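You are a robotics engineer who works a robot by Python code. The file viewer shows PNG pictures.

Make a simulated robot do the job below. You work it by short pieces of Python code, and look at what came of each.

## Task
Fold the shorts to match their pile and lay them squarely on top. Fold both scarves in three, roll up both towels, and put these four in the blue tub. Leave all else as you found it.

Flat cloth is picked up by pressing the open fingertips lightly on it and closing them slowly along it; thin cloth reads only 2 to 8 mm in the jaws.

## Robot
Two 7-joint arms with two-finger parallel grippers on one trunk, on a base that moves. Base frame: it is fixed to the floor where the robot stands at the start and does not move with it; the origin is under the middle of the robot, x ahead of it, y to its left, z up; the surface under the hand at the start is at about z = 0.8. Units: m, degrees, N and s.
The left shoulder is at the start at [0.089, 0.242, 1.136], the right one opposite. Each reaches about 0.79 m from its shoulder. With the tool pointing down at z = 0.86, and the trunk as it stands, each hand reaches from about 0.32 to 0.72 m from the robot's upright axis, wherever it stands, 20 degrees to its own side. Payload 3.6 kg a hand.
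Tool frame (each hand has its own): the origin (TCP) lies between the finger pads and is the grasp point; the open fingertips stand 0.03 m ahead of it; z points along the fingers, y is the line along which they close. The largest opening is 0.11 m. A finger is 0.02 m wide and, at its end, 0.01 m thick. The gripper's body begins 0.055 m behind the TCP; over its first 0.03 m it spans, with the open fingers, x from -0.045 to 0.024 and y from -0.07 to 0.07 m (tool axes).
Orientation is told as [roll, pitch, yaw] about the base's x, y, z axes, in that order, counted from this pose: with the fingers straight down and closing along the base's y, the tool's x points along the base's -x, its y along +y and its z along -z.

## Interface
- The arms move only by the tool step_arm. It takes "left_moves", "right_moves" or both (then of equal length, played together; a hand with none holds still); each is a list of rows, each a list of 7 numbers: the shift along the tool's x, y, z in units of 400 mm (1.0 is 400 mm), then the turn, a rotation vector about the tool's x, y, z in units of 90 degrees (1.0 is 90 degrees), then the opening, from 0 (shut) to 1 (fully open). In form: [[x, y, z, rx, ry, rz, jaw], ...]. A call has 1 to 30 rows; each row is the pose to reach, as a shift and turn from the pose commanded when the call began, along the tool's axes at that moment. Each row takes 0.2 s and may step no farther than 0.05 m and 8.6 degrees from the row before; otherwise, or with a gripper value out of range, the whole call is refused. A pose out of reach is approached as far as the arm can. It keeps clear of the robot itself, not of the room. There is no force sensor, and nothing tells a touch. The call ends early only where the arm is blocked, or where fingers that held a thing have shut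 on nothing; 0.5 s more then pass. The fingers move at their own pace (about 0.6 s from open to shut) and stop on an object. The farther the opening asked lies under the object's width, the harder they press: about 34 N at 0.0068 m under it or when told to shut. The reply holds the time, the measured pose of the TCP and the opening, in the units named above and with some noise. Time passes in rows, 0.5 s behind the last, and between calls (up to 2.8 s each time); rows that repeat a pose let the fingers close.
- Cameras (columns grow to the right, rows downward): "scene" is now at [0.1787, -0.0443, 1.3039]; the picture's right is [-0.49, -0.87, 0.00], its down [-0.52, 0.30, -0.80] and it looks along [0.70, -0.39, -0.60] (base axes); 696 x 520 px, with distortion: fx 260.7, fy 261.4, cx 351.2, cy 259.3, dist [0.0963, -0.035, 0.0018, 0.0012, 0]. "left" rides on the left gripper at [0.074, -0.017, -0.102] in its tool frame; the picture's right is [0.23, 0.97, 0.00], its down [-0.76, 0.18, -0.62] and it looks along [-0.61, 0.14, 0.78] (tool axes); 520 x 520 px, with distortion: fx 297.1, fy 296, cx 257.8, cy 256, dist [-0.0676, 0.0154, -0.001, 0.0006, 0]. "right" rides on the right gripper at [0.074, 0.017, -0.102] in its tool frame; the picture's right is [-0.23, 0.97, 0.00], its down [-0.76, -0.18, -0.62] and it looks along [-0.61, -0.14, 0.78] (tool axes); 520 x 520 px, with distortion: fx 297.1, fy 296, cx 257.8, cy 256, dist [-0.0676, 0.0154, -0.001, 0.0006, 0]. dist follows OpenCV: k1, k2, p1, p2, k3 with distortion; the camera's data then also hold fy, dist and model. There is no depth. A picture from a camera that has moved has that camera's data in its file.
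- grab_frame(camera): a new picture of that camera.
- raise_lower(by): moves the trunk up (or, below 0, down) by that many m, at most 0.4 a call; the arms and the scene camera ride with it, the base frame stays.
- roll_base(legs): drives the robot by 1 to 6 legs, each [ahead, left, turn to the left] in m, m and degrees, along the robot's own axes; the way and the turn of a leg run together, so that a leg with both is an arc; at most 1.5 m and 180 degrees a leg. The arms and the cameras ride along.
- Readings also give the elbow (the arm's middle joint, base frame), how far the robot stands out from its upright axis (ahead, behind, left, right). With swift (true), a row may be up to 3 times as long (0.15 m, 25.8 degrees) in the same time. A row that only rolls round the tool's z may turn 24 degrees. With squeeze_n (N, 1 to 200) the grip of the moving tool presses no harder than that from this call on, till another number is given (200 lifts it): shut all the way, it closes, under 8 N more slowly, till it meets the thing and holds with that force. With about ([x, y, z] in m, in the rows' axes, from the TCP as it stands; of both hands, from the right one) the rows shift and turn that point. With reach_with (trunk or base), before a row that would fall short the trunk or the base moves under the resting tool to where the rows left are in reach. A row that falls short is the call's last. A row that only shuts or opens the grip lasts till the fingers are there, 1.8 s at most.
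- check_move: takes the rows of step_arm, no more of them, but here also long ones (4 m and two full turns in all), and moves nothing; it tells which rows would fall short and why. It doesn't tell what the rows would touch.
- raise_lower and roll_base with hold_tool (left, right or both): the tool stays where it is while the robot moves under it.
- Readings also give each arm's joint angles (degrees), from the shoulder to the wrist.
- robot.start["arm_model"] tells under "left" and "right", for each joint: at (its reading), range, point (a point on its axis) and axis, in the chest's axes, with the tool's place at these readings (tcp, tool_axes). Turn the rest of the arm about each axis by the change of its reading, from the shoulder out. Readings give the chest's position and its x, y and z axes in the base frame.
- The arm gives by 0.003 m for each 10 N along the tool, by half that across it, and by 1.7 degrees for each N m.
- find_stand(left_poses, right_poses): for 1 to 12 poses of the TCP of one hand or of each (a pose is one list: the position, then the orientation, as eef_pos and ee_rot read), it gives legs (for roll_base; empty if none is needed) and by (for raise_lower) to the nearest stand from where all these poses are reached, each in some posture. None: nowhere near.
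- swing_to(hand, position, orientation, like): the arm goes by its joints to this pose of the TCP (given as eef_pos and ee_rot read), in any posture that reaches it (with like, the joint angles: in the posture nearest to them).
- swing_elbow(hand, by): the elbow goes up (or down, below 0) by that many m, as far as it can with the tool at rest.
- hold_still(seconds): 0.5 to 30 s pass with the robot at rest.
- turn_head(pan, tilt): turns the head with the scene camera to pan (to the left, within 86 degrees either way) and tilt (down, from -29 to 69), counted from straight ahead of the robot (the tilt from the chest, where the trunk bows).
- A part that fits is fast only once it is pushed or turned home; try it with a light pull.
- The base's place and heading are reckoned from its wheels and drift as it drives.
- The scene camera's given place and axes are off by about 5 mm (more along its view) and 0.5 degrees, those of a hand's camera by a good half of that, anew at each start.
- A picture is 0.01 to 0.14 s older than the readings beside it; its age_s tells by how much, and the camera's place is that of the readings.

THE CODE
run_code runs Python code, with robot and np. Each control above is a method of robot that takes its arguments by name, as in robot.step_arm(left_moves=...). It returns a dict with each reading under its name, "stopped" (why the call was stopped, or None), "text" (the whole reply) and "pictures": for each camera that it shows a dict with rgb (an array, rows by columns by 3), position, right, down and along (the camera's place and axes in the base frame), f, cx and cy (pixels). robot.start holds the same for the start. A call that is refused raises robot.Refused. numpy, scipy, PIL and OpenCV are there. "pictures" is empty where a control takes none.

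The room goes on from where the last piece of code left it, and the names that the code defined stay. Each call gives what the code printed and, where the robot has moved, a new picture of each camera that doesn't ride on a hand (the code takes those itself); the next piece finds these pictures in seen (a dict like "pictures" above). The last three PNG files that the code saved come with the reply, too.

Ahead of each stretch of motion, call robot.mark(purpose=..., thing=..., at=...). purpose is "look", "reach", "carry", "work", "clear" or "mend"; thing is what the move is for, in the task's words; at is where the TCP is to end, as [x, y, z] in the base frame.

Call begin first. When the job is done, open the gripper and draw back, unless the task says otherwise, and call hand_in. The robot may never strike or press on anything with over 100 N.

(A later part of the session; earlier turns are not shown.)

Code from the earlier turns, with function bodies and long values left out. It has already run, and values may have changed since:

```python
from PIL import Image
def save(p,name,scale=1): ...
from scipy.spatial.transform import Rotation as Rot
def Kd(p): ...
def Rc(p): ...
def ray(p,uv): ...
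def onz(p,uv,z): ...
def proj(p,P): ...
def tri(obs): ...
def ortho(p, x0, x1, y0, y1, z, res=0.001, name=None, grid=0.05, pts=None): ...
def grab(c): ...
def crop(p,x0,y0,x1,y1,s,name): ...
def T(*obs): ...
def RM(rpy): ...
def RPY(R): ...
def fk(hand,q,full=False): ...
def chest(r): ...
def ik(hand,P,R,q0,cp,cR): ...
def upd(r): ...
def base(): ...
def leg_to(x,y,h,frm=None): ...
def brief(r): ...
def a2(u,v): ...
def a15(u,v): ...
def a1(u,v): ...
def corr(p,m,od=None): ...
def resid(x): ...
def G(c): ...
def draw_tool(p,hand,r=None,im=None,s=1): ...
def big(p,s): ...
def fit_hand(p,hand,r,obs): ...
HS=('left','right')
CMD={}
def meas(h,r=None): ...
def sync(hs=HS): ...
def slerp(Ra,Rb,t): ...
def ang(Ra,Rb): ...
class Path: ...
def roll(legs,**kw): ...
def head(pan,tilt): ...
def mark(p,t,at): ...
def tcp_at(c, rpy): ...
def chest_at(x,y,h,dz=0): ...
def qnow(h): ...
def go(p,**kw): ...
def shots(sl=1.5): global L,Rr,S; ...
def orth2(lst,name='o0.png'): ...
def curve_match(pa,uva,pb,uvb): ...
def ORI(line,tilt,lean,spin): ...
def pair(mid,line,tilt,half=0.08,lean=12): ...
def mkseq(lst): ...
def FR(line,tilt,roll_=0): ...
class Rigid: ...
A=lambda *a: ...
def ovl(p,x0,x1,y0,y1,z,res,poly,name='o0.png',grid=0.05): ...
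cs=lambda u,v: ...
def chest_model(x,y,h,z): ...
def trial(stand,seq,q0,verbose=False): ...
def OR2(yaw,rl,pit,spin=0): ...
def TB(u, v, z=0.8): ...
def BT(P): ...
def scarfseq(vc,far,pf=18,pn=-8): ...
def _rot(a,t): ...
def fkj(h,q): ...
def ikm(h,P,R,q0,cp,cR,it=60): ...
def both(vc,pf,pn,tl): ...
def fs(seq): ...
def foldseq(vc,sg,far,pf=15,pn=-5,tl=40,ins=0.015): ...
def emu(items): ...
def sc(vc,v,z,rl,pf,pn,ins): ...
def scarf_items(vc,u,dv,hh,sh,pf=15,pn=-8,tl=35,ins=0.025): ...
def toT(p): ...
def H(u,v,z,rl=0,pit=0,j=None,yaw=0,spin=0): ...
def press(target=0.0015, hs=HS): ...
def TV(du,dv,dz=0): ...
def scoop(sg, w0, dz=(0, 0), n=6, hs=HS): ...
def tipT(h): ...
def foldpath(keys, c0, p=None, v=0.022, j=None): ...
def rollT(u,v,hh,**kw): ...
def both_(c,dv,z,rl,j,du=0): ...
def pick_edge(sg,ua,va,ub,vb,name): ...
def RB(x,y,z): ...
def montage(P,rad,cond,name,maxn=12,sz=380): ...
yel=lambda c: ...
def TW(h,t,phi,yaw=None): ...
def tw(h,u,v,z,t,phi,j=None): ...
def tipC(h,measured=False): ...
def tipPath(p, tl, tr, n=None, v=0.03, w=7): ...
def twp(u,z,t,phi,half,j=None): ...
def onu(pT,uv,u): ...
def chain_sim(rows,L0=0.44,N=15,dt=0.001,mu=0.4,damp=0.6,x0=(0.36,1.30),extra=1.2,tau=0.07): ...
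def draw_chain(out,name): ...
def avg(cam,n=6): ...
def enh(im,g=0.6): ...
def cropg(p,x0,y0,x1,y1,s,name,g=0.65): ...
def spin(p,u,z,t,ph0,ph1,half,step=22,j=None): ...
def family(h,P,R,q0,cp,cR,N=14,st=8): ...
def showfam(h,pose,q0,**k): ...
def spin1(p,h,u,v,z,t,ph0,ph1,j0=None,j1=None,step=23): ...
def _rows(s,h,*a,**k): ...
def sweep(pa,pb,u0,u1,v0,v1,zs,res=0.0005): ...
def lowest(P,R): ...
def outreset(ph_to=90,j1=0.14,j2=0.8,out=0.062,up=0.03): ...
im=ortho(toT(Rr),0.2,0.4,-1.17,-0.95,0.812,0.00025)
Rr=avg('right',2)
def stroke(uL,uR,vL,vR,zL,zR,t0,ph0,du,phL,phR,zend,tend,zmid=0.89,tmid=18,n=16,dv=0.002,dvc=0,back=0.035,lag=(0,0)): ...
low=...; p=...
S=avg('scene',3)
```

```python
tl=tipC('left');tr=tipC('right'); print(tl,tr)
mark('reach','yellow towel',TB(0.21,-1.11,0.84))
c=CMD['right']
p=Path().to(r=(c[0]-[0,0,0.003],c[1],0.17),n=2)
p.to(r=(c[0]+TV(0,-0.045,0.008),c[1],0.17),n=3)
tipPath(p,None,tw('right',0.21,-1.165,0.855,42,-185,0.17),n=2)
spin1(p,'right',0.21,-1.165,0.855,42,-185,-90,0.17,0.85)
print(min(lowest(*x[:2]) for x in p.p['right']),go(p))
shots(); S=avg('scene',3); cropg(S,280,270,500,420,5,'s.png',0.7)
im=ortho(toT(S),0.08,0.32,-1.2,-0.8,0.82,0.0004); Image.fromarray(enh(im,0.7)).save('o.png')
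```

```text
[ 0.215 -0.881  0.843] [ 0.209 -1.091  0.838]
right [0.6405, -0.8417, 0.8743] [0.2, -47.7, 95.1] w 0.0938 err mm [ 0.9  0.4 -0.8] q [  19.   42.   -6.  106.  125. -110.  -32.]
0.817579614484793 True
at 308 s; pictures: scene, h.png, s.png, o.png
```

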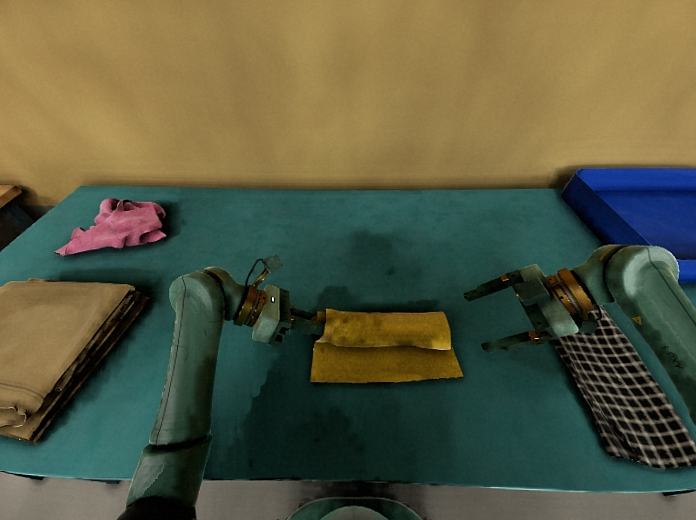

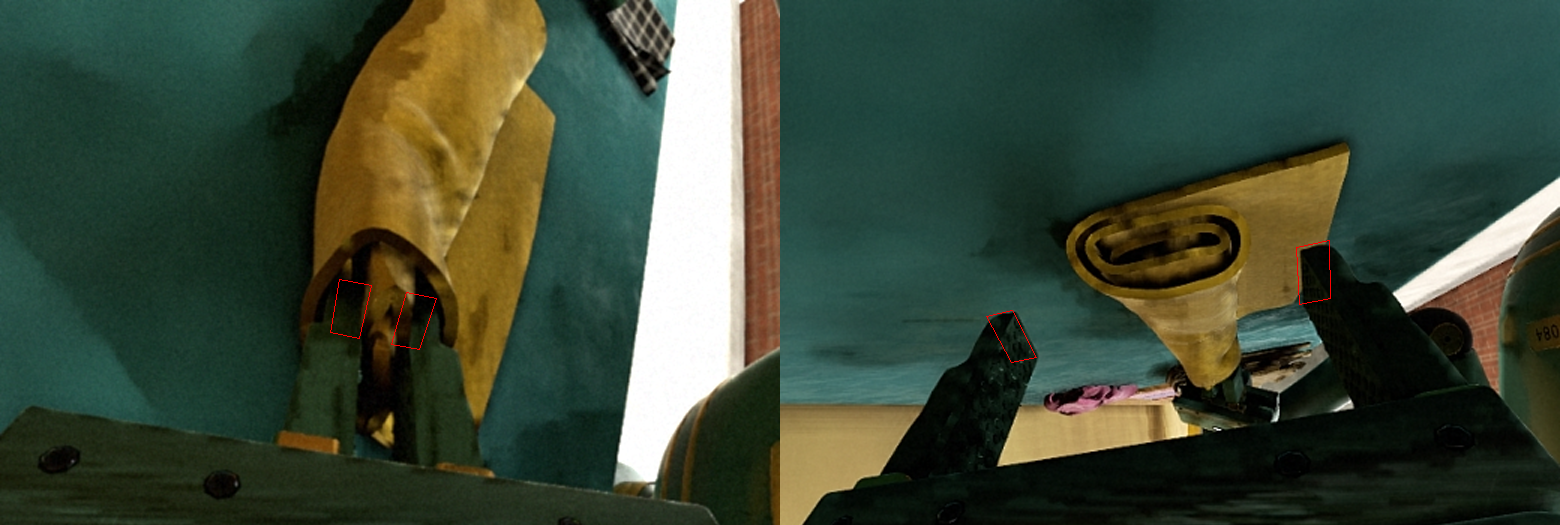

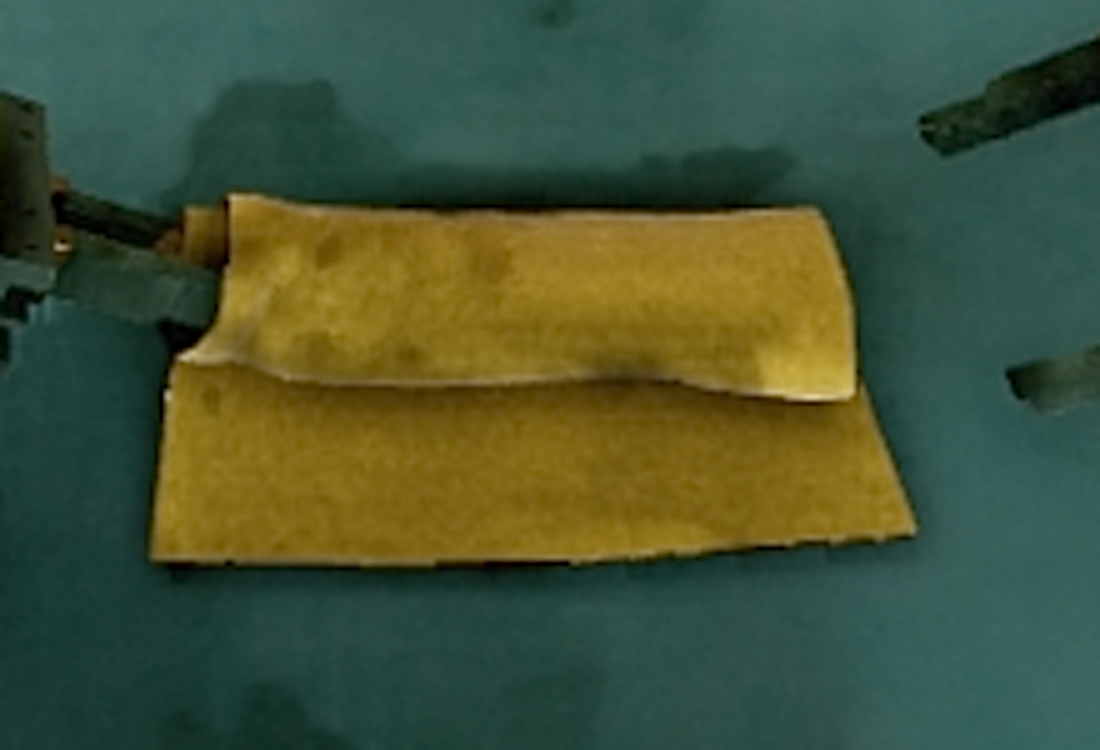

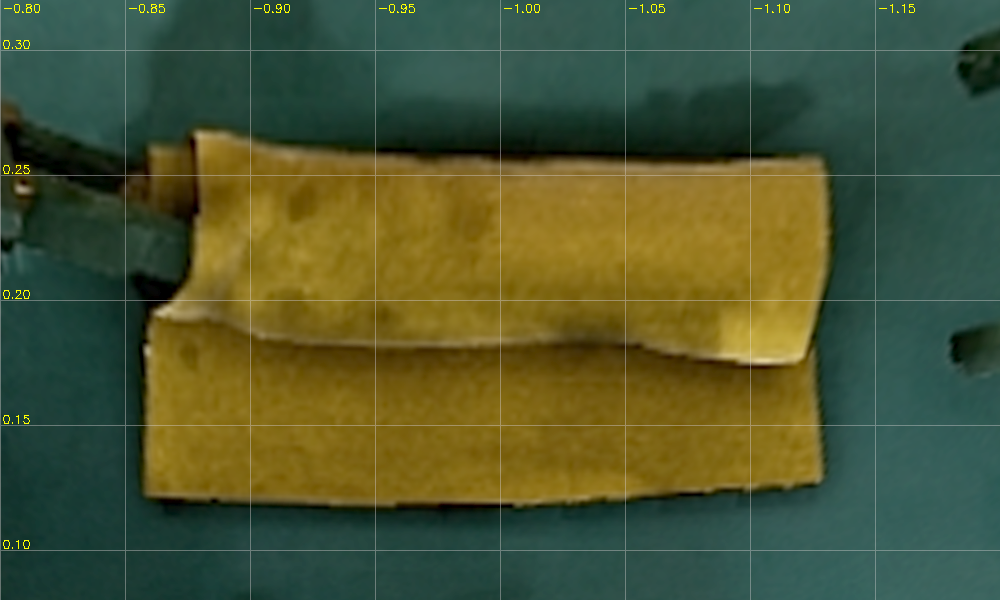

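```python
p=Path()
tipPath(p,None,tw('right',0.214,-1.115,0.838,42,-90,0.87),v=0.03)
tipPath(p,None,tw('right',0.214,-1.094,0.818,42,-90,0.87),n=2)
tipPath(p,None,tw('right',0.214,-1.094,0.818,42,-90,0.15),n=4)
c=CMD['left']
p.to(l=(c[0]-[0,0,0.005],c[1],0.19),n=2)
p.to(l=(c[0]+TV(0,0.04,0.006),c[1],0.19),n=3)
tipPath(p,tw('left',0.216,-0.812,0.86,42,-242,0.19),None,n=2)
spin1(p,'left',0.216,-0.812,0.86,42,-242,-90,0.19,0.85)
mark('reach','yellow towel',TB(0.216,-0.87,0.84))
print([min(lowest(*x[:2]) for x in p.p[h]) for h in HS],go(p))
shots(); S=avg('scene',3); cropg(S,280,270,500,420,5,'s.png',0.7)
im=ortho(toT(S),0.08,0.32,-1.2,-0.8,0.82,0.0004); Image.fromarray(enh(im,0.7)).save('o.png')
```

```text
left [0.6041, -0.4459, 0.8796] [-0.2, -47.9, -84.4] w 0.094 err mm [ 1.4  0.3 -0.5] q [  23.   31.  -16.  113.  112. -107.  -20.]
right [0.6368, -0.7698, 0.8378] [0.2, -48.3, 95.3] w 0.0188 err mm [ 1.   1.3 -0.3] q [  19.   31.  -12.  106.  113. -106.  -32.]
[np.float64(0.8214785337775654), np.float64(0.8202654660879365)] True
at 315 s; pictures: scene, h.png, s.png, o.png
```

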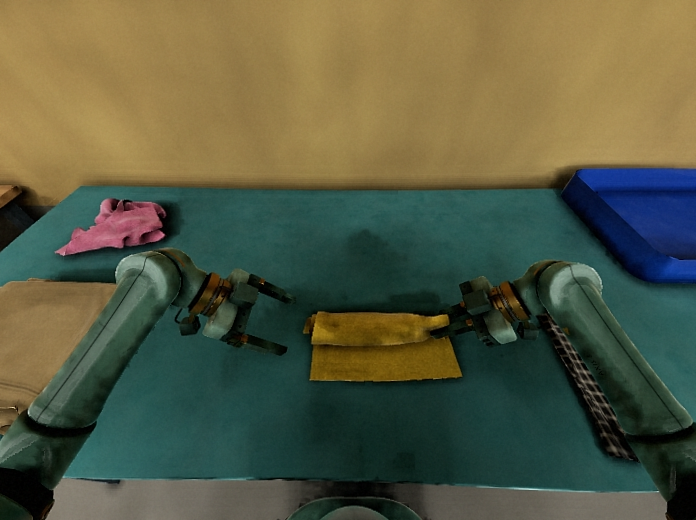

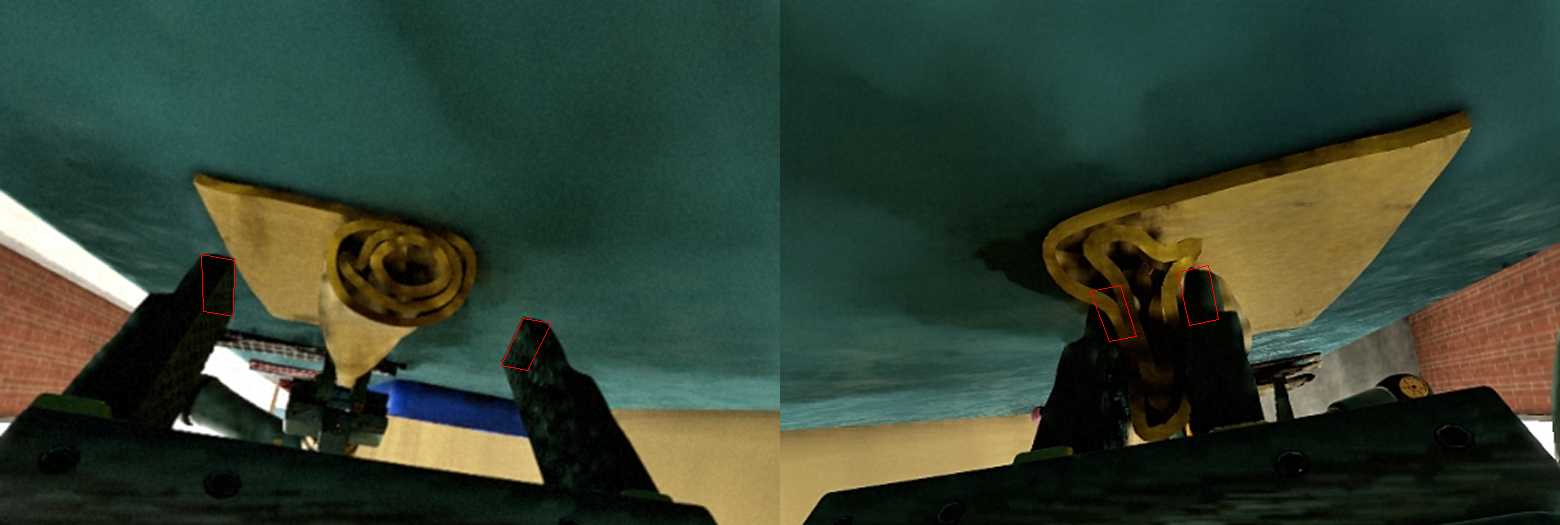

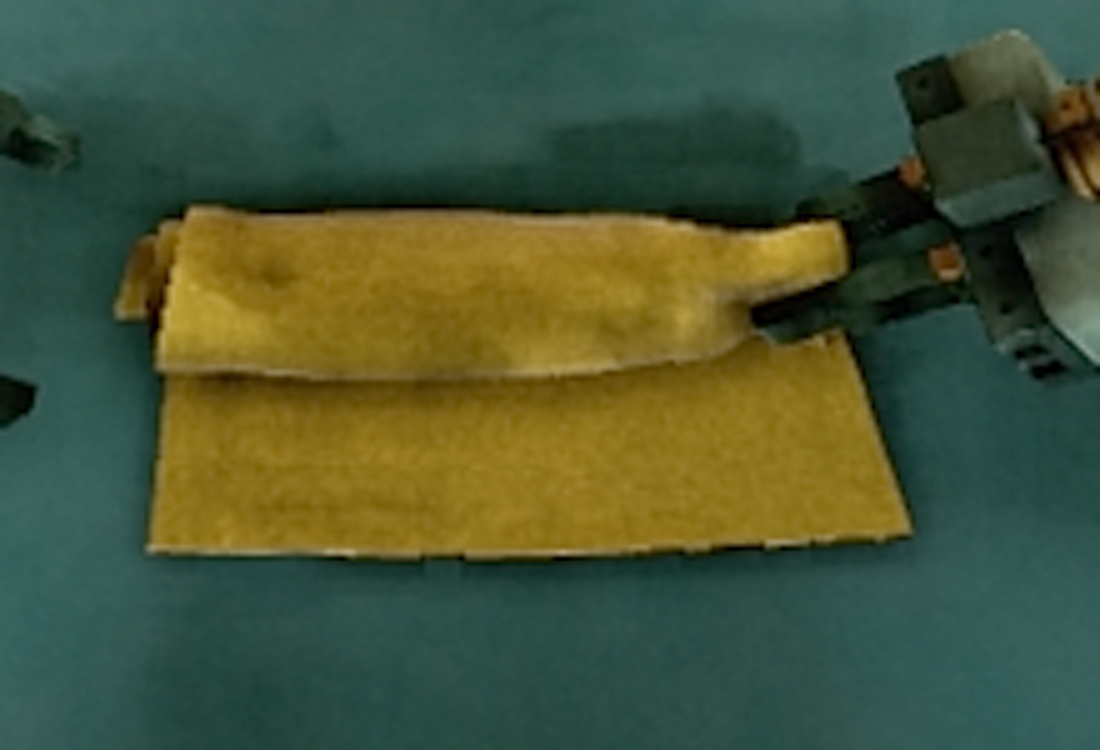

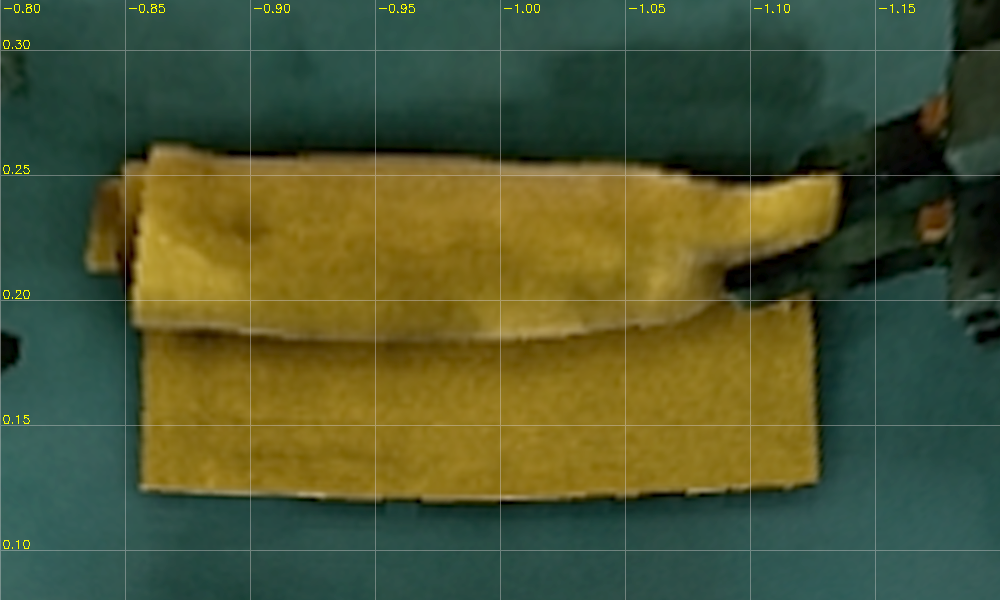

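```python
p=Path()
tipPath(p,tw('left',0.217,-0.862,0.843,42,-90,0.85),None,v=0.03)
tipPath(p,tw('left',0.217,-0.884,0.8235,42,-90,0.8),None,n=2)
tipPath(p,tw('left',0.217,-0.884,0.8235,42,-90,0.18),None,n=4)
mark('work','yellow towel',TB(0.16,-0.99,0.84))
print(go(p))
p=Path(); N=9
for i in range(1,N+1):
    s=i/N; lift=0.016*np.sin(min(1,i/2)*np.pi/2)-0.004*max(0,s-0.7)/0.3; t=42-10*s; ph=-90-146*(i-0.5)/(N-0.5)
    p.to(l=tw('left',0.217-0.045*s,-0.884,0.8235+lift,t,ph),r=tw('right',0.214-0.045*s,-1.094,0.818+lift,t,ph),n=1)
print([min(lowest(*x[:2]) for x in p.p[h]) for h in HS],go(p,swift=True))
shots(); S=avg('scene',3); cropg(S,280,290,500,440,5,'s.png',0.7)
```

```text
left [0.6131, -0.518, 0.8439] [0.0, -48.2, -84.7] w 0.0231 err mm [ 1.5 -0.3  0.3] q [  23.   20.  -22.  108.   99. -104.  -22.]
True
left [0.5671, -0.5208, 0.8508] [41.9, 44.7, 147.5] w 0.021 err mm [ 0.5 -1.3 -0.6] q [   9.    9.   -8.  116.  104. -114. -172.]
right [0.5916, -0.7773, 0.8455] [-42.1, 44.9, -136.7] w 0.0181 err mm [ 0.2  1.9 -0.4] q [   9.   10.   12.  111.  126. -139. -167.]
[np.float64(0.8141038326509682), np.float64(0.808603832650968)] True
at 321 s; pictures: scene, h.png, s.png
```

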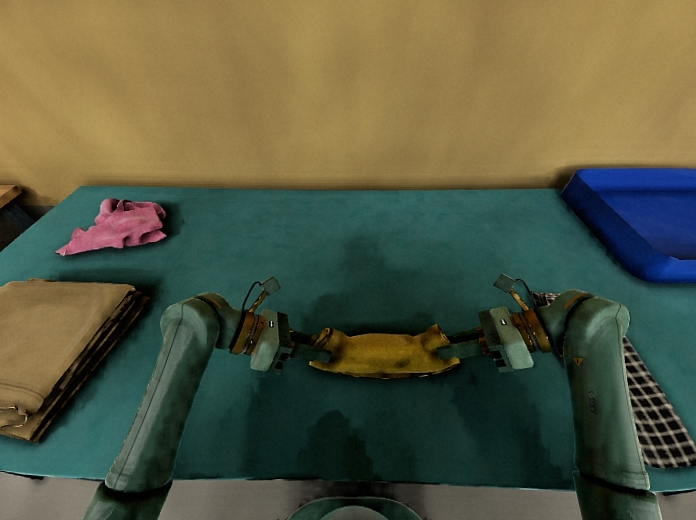

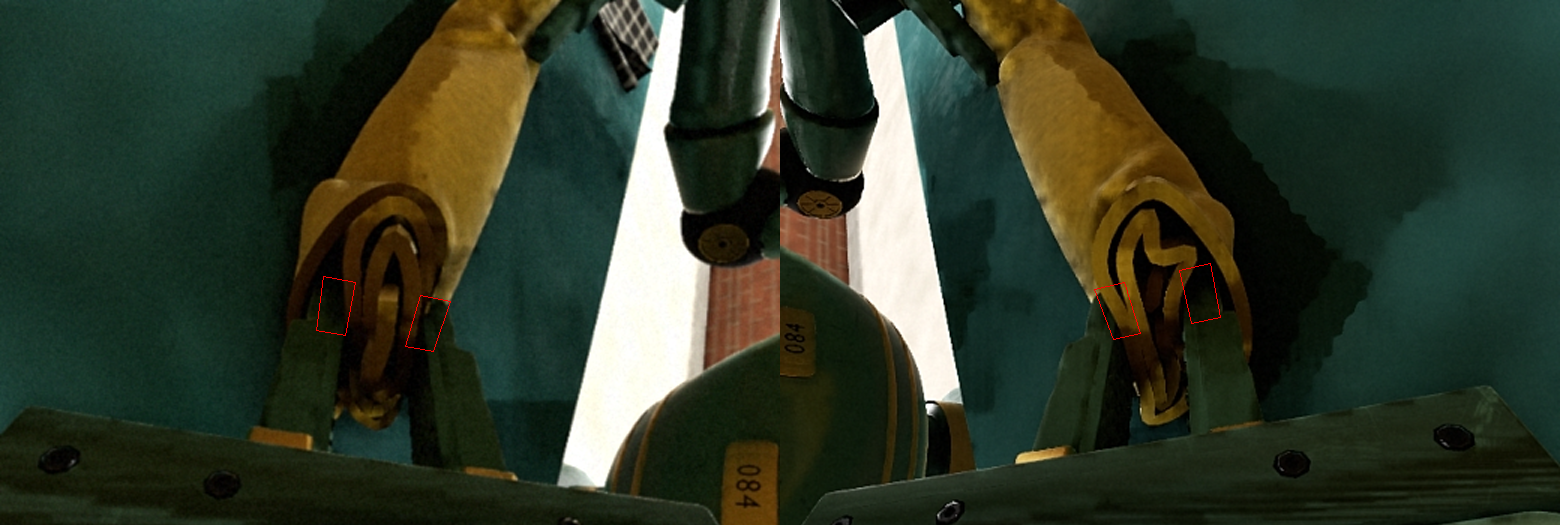

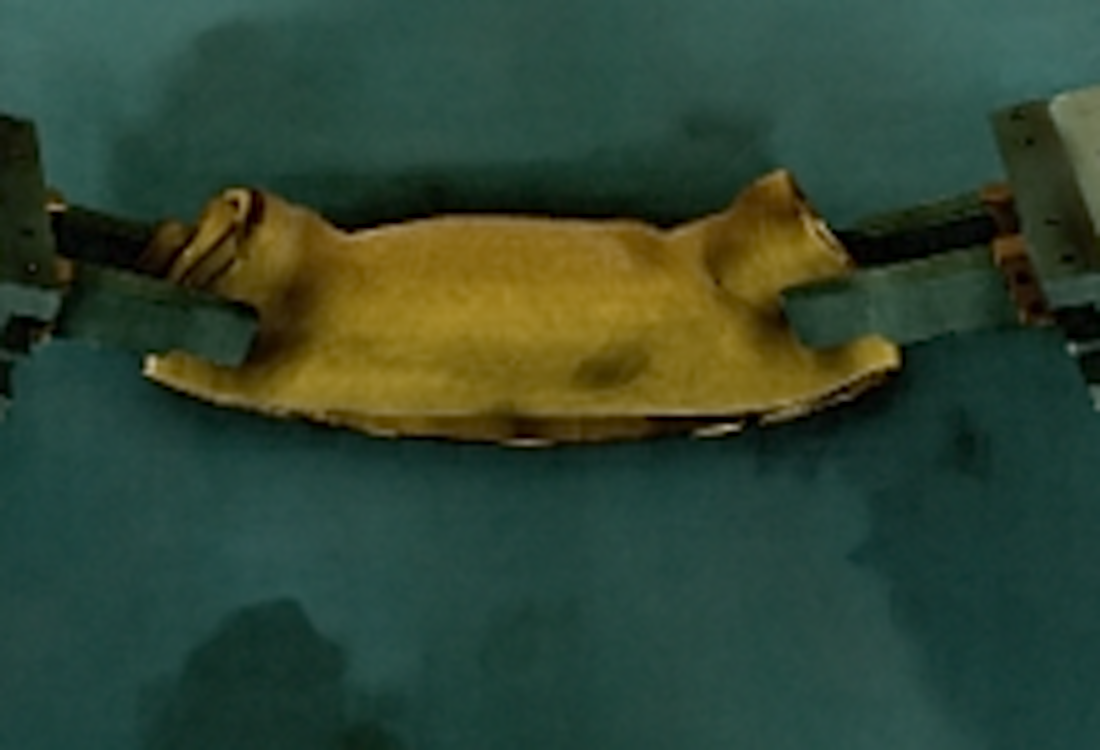

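```python
mark('clear','yellow towel',TB(0.17,-0.8,0.88))
c={h:CMD[h] for h in HS}
p=Path().to(l=(c['left'][0]-[0,0,0.002],c['left'][1],0.33),r=(c['right'][0]-[0,0,0.002],c['right'][1],0.33),n=2)
p.to(l=(c['left'][0]+TV(0,0.045,0.004),c['left'][1],0.33),r=(c['right'][0]+TV(0,-0.045,0.004),c['right'][1],0.33),n=2)
tipPath(p,tw('left',0.172,-0.80,0.875,40,-225,0.4),tw('right',0.169,-1.178,0.87,40,-225,0.4),n=2)
print(go(p))
shots(); S=avg('scene',3); cropg(S,280,290,500,440,5,'s.png',0.7)
im=ortho(toT(S),0.08,0.32,-1.2,-0.8,0.82,0.0004); Image.fromarray(enh(im,0.7)).save('o.png')
```

```text
left [0.5582, -0.4389, 0.8936] [39.9, 32.7, 152.6] w 0.0436 err mm [ 0.6 -0.5 -0.7] q [  14.   28.   -5.  123.  117. -116. -150.]
right [0.6011, -0.8593, 0.8895] [-40.1, 32.6, -141.9] w 0.0444 err mm [0.7 0.9 0.2] q [  11.   30.   12.  113.  136. -135. -152.]
True
at 324 s; pictures: scene, h.png, s.png, o.png
```

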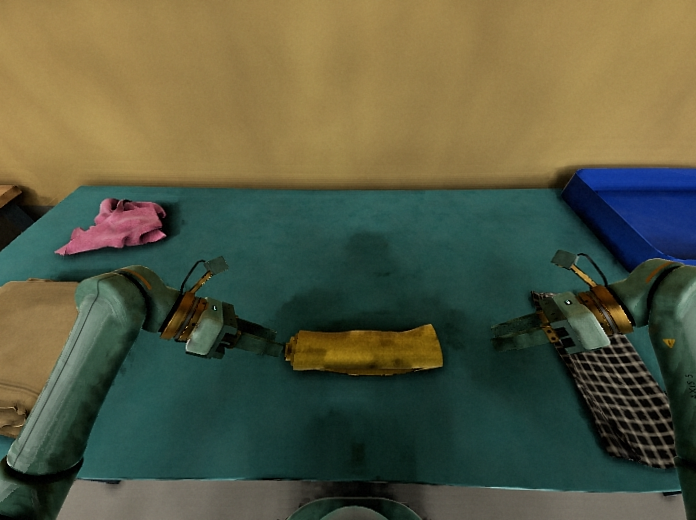

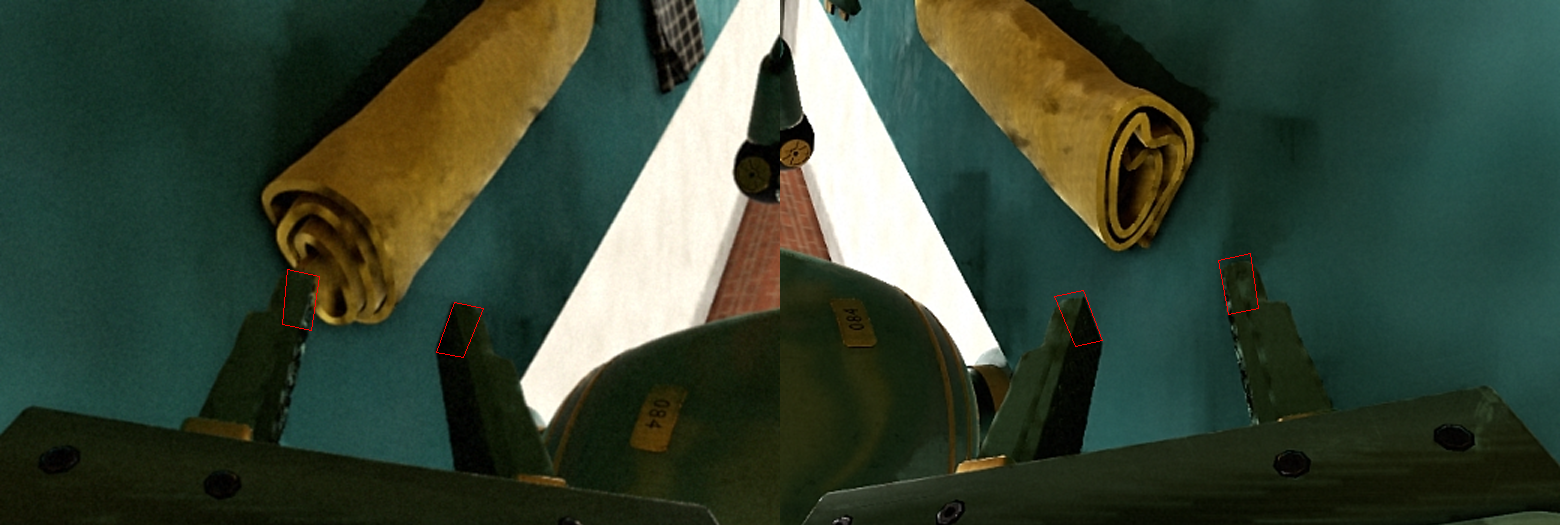

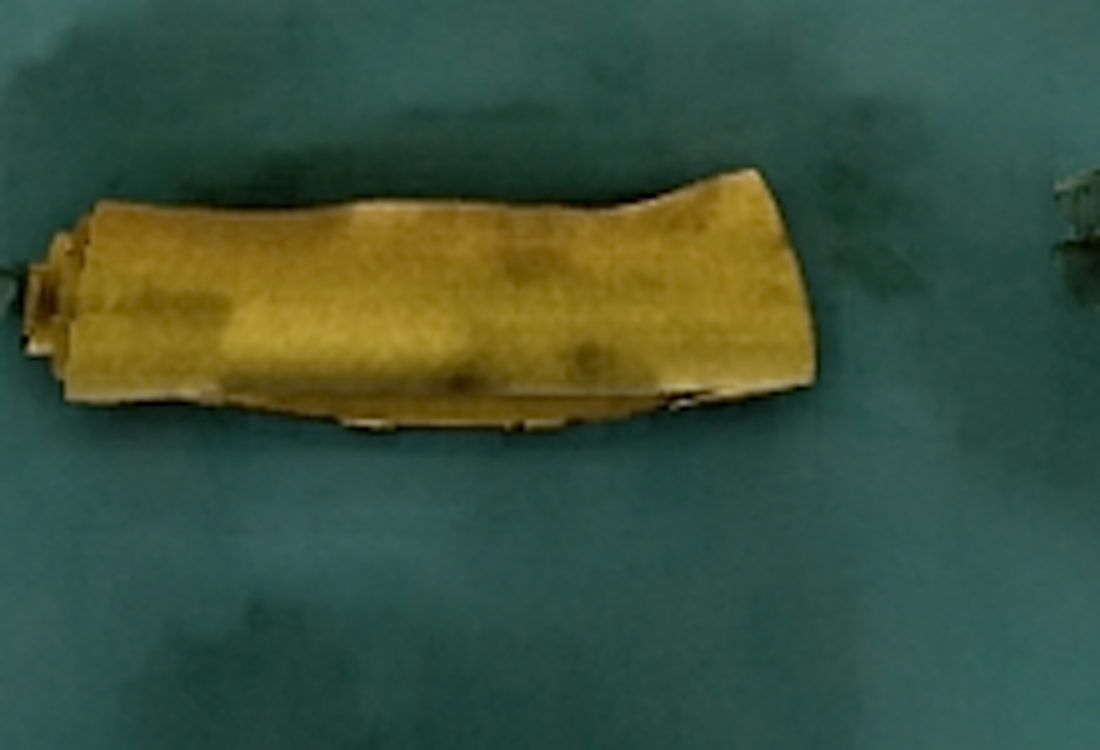

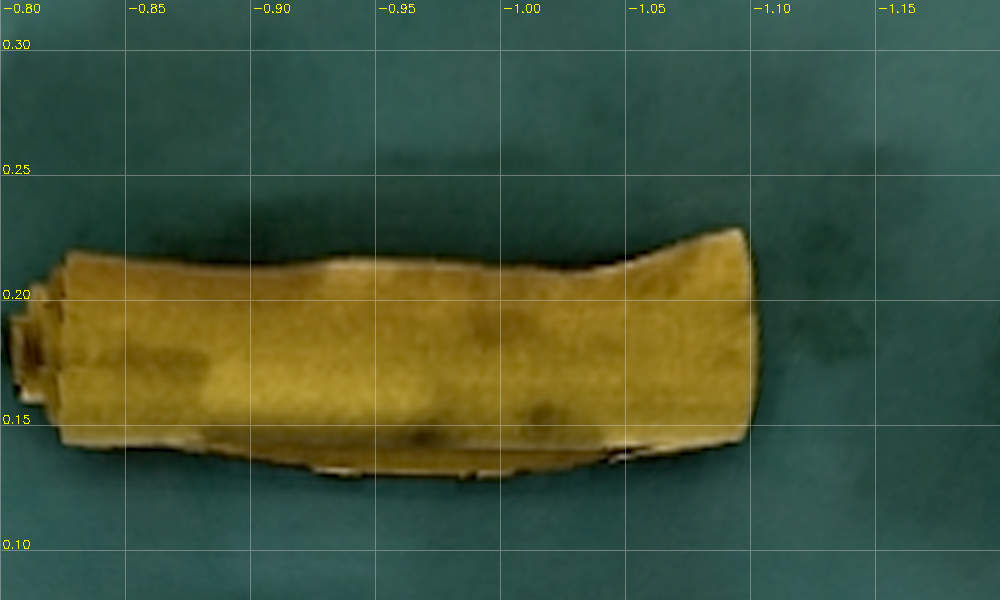

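```python
def twpath(p,A_,n):
    # A_: {hand:[(u,v,z,t,phi,jaw),...]} smooth interpolation through the listed states
    from scipy.interpolate import PchipInterpolator
    f={h:PchipInterpolator(np.linspace(0,1,len(k)),np.array(k,float)) for h,k in A_.items()}
    for i in range(1,n+1): p.to(**{h[0]:tw(h,*f[h](i/n)) for h in f},n=1)
    return p
p=twpath(Path(),{'left':[(0.172,-0.80,0.875,40,-225,0.4),(0.19,-0.75,0.95,55,-150,0.4),(0.22,-0.71,1.0,72,-75,0.4),(0.25,-0.68,1.02,90,0,0.4)],
 'right':[(0.169,-1.178,0.87,40,-225,0.4),(0.172,-1.12,0.905,58,-240,0.6),(0.175,-1.02,0.905,76,-258,0.85),(0.174,-0.962,0.875,88,-270,0.93)]},12)
mark('reach','yellow towel',TB(0.174,-0.962,0.835))
print(go(p,swift=True))
Rr=avg('right',3); im=draw_tool(Rr,'right',im=enh(big(Rr,2.5),0.7),s=2.5); Image.fromarray(im[:900]).save('r.png')
im=ortho(toT(Rr),0.08,0.28,-1.08,-0.86,0.805,0.00025); Image.fromarray(enh(im,0.7)).save('o.png')
```

```text
left [0.6252, -0.3333, 1.0501] [0.3, 0.0, 5.4] w 0.0436 err mm [1.1 0.2 0.1] q [ 103.   55.  -80.  113.  141. -126.  103.]
right [0.5806, -0.6223, 0.9045] [-0.2, 1.8, -84.7] w 0.1024 err mm [ 1.   0.8 -0.5] q [  65.   16.  -68.  114.  118. -141. -129.]
True
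at 326 s; pictures: scene, r.png, o.png
```

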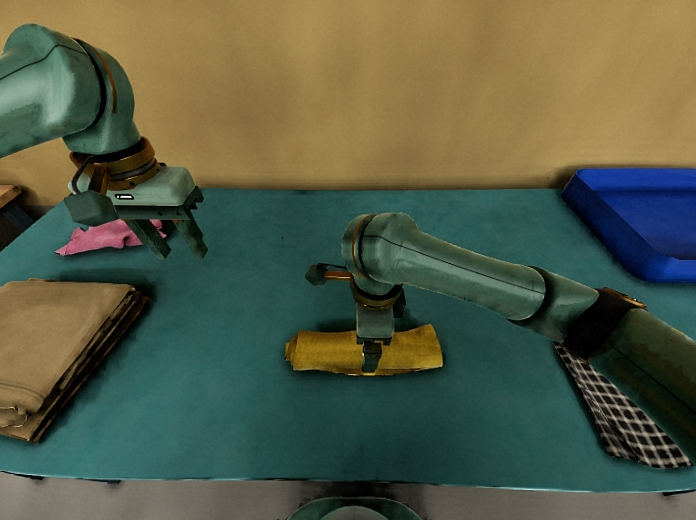

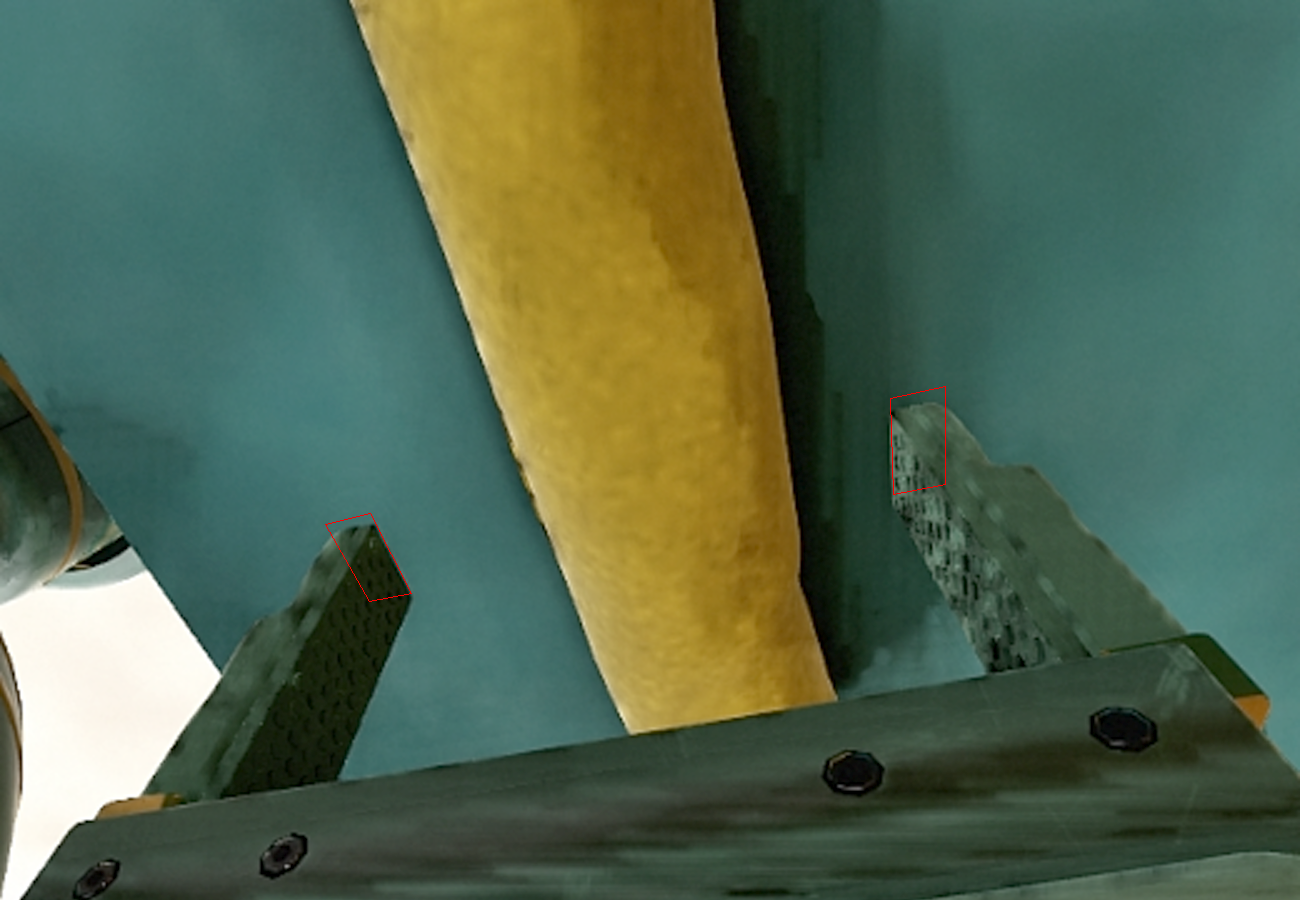

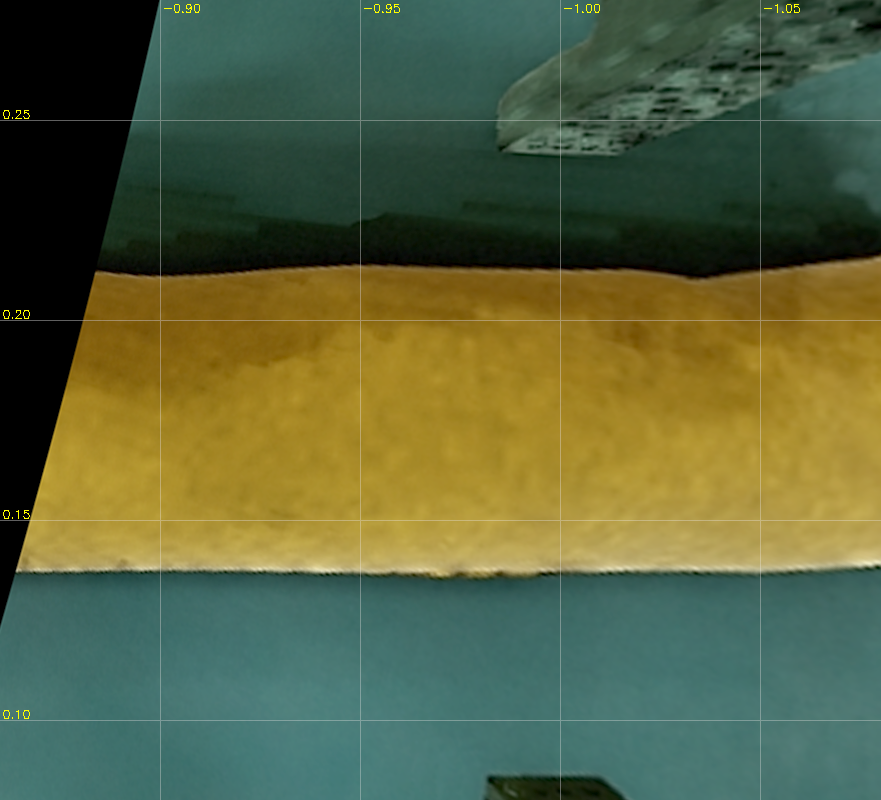

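```python
p=Path()
tipPath(p,None,tw('right',0.174,-0.958,0.812,90,-270,0.86),v=0.03)
tipPath(p,None,tw('right',0.174,-0.958,0.799,90,-270,0.84),n=2)
tipPath(p,None,tw('right',0.174,-0.958,0.799,90,-270,0.17),n=5)
tipPath(p,None,tw('right',0.174,-0.958,0.799,90,-270,0.17),n=1)
mark('carry','yellow towel',TB(0.5,-1.15,0.83))
tipPath(p,None,tw('right',0.20,-0.975,0.85,90,-270,0.17),n=3)
print(go(p))
shots(); S=avg('scene',3); cropg(S,260,260,500,440,5,'s.png',0.7)
```

```text
right [0.6069, -0.6319, 0.8798] [-0.1, 0.0, -84.8] w 0.0206 err mm [ 0.1  0.3 -0.2] q [  62.   17.  -67.  108.  112. -140. -137.]
True
at 332 s; pictures: scene, h.png, s.png
```

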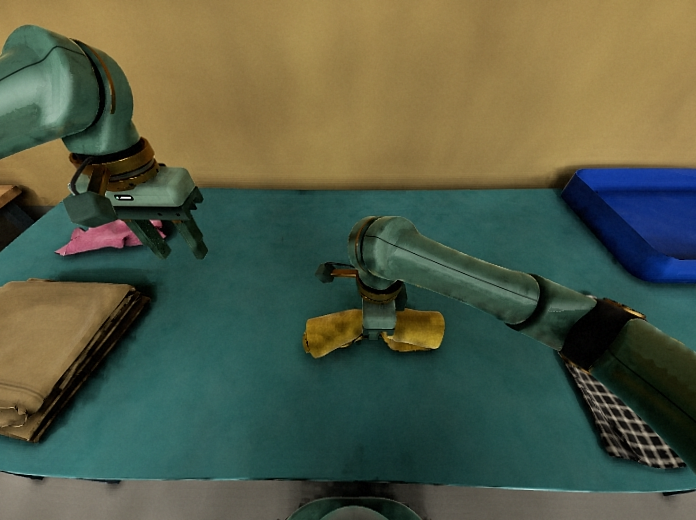

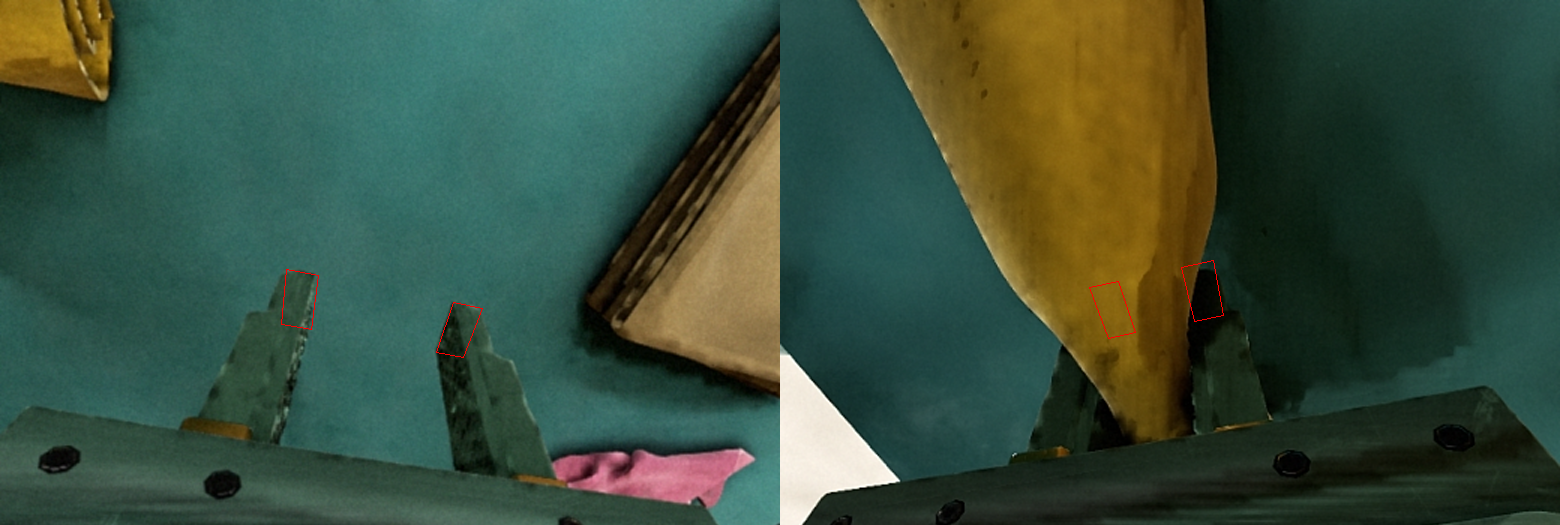

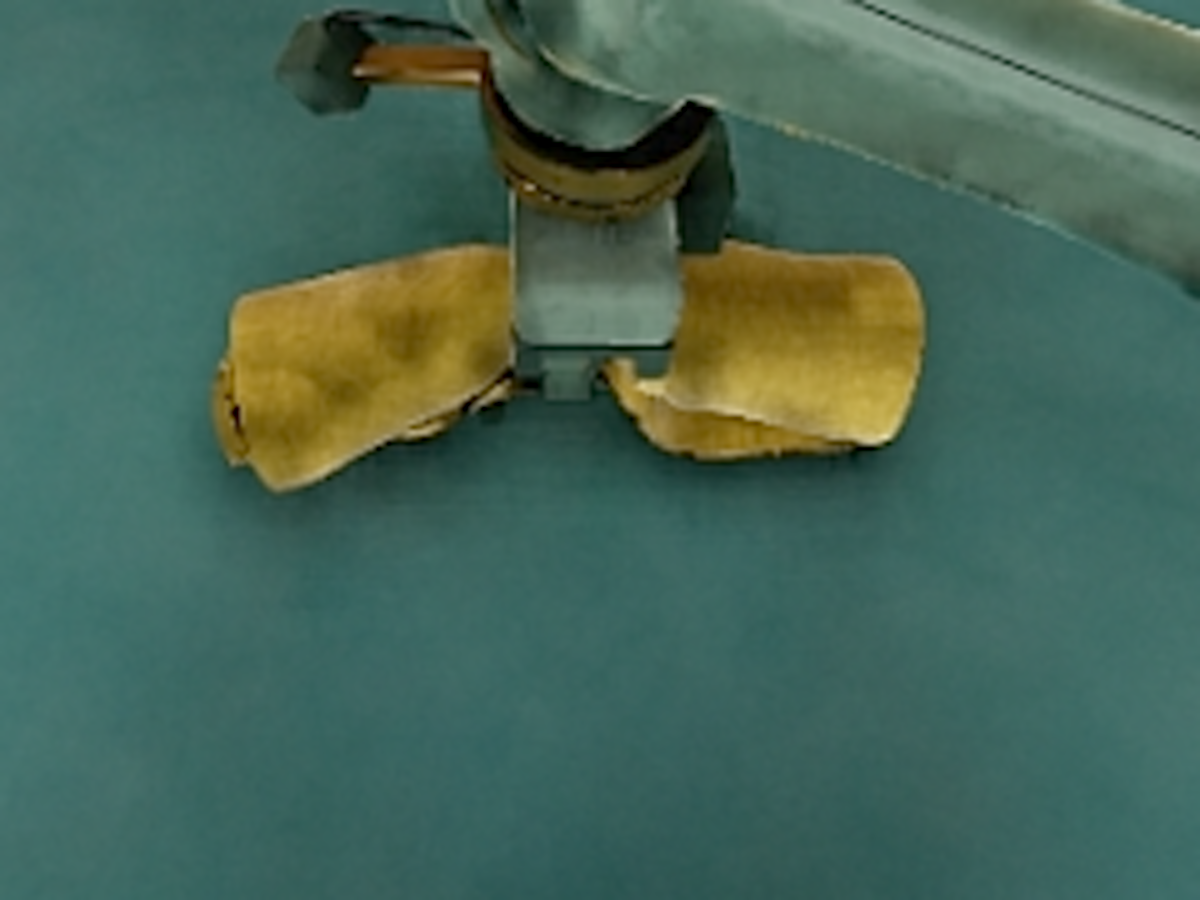

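```python
def pitchR(R,pit,yaw=0):
    ax=TV(0,1,0); return Rot.from_euler('z',yaw,degrees=True).as_matrix()@Rot.from_rotvec(-np.radians(pit)*ax).as_matrix()@R
def at_tip(u,v,z,R,j=None): return (TB(u,v,z)-R@np.array([0,0,0.03]),R,j)
Rv=TW('right',90,-270)
p=Path()
tipPath(p,None,at_tip(0.36,-1.09,0.87,pitchR(Rv,12)),v=0.04)
tipPath(p,None,at_tip(0.49,-1.17,0.845,pitchR(Rv,24)),v=0.035)
tipPath(p,None,at_tip(0.505,-1.175,0.811,pitchR(Rv,26)),n=3)
print(go(p))
mark('clear','yellow towel',TB(0.45,-1.17,0.95))
p=Path()
tipPath(p,None,at_tip(0.505,-1.175,0.818,pitchR(Rv,20),0.5),n=2)
tipPath(p,None,at_tip(0.50,-1.175,0.835,pitchR(Rv,18),0.8),n=2)
tipPath(p,None,at_tip(0.47,-1.17,0.91,pitchR(Rv,18),0.8),n=2)
print(go(p))
shots(); S=avg('scene',3); cropg(S,370,170,560,300,6,'s.png',0.7)
```

```text
NOT RUN 13 right hand would fall short: row 5, 6, 7, 8, 9, 10, 11, 12, 13 (row 5: joint 7 at its end (1 is at the shoulder); short by 0.021 m and 1.0 degrees; another posture of the arm reaches the last pose; with reach_with the robot looks for a place from which the rows are in reach)
False
NOT RUN 6 right hand would fall short: row 1, 2, 3, 4, 5, 6 (row 1: joint 7 at its end (1 is at the shoulder); short by 0.031 m and 2.0 degrees; another posture of the arm reaches the last pose; with reach_with the robot looks for a place from which the rows are in reach)
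False
at 332 s; pictures: scene, h.png, s.png
```

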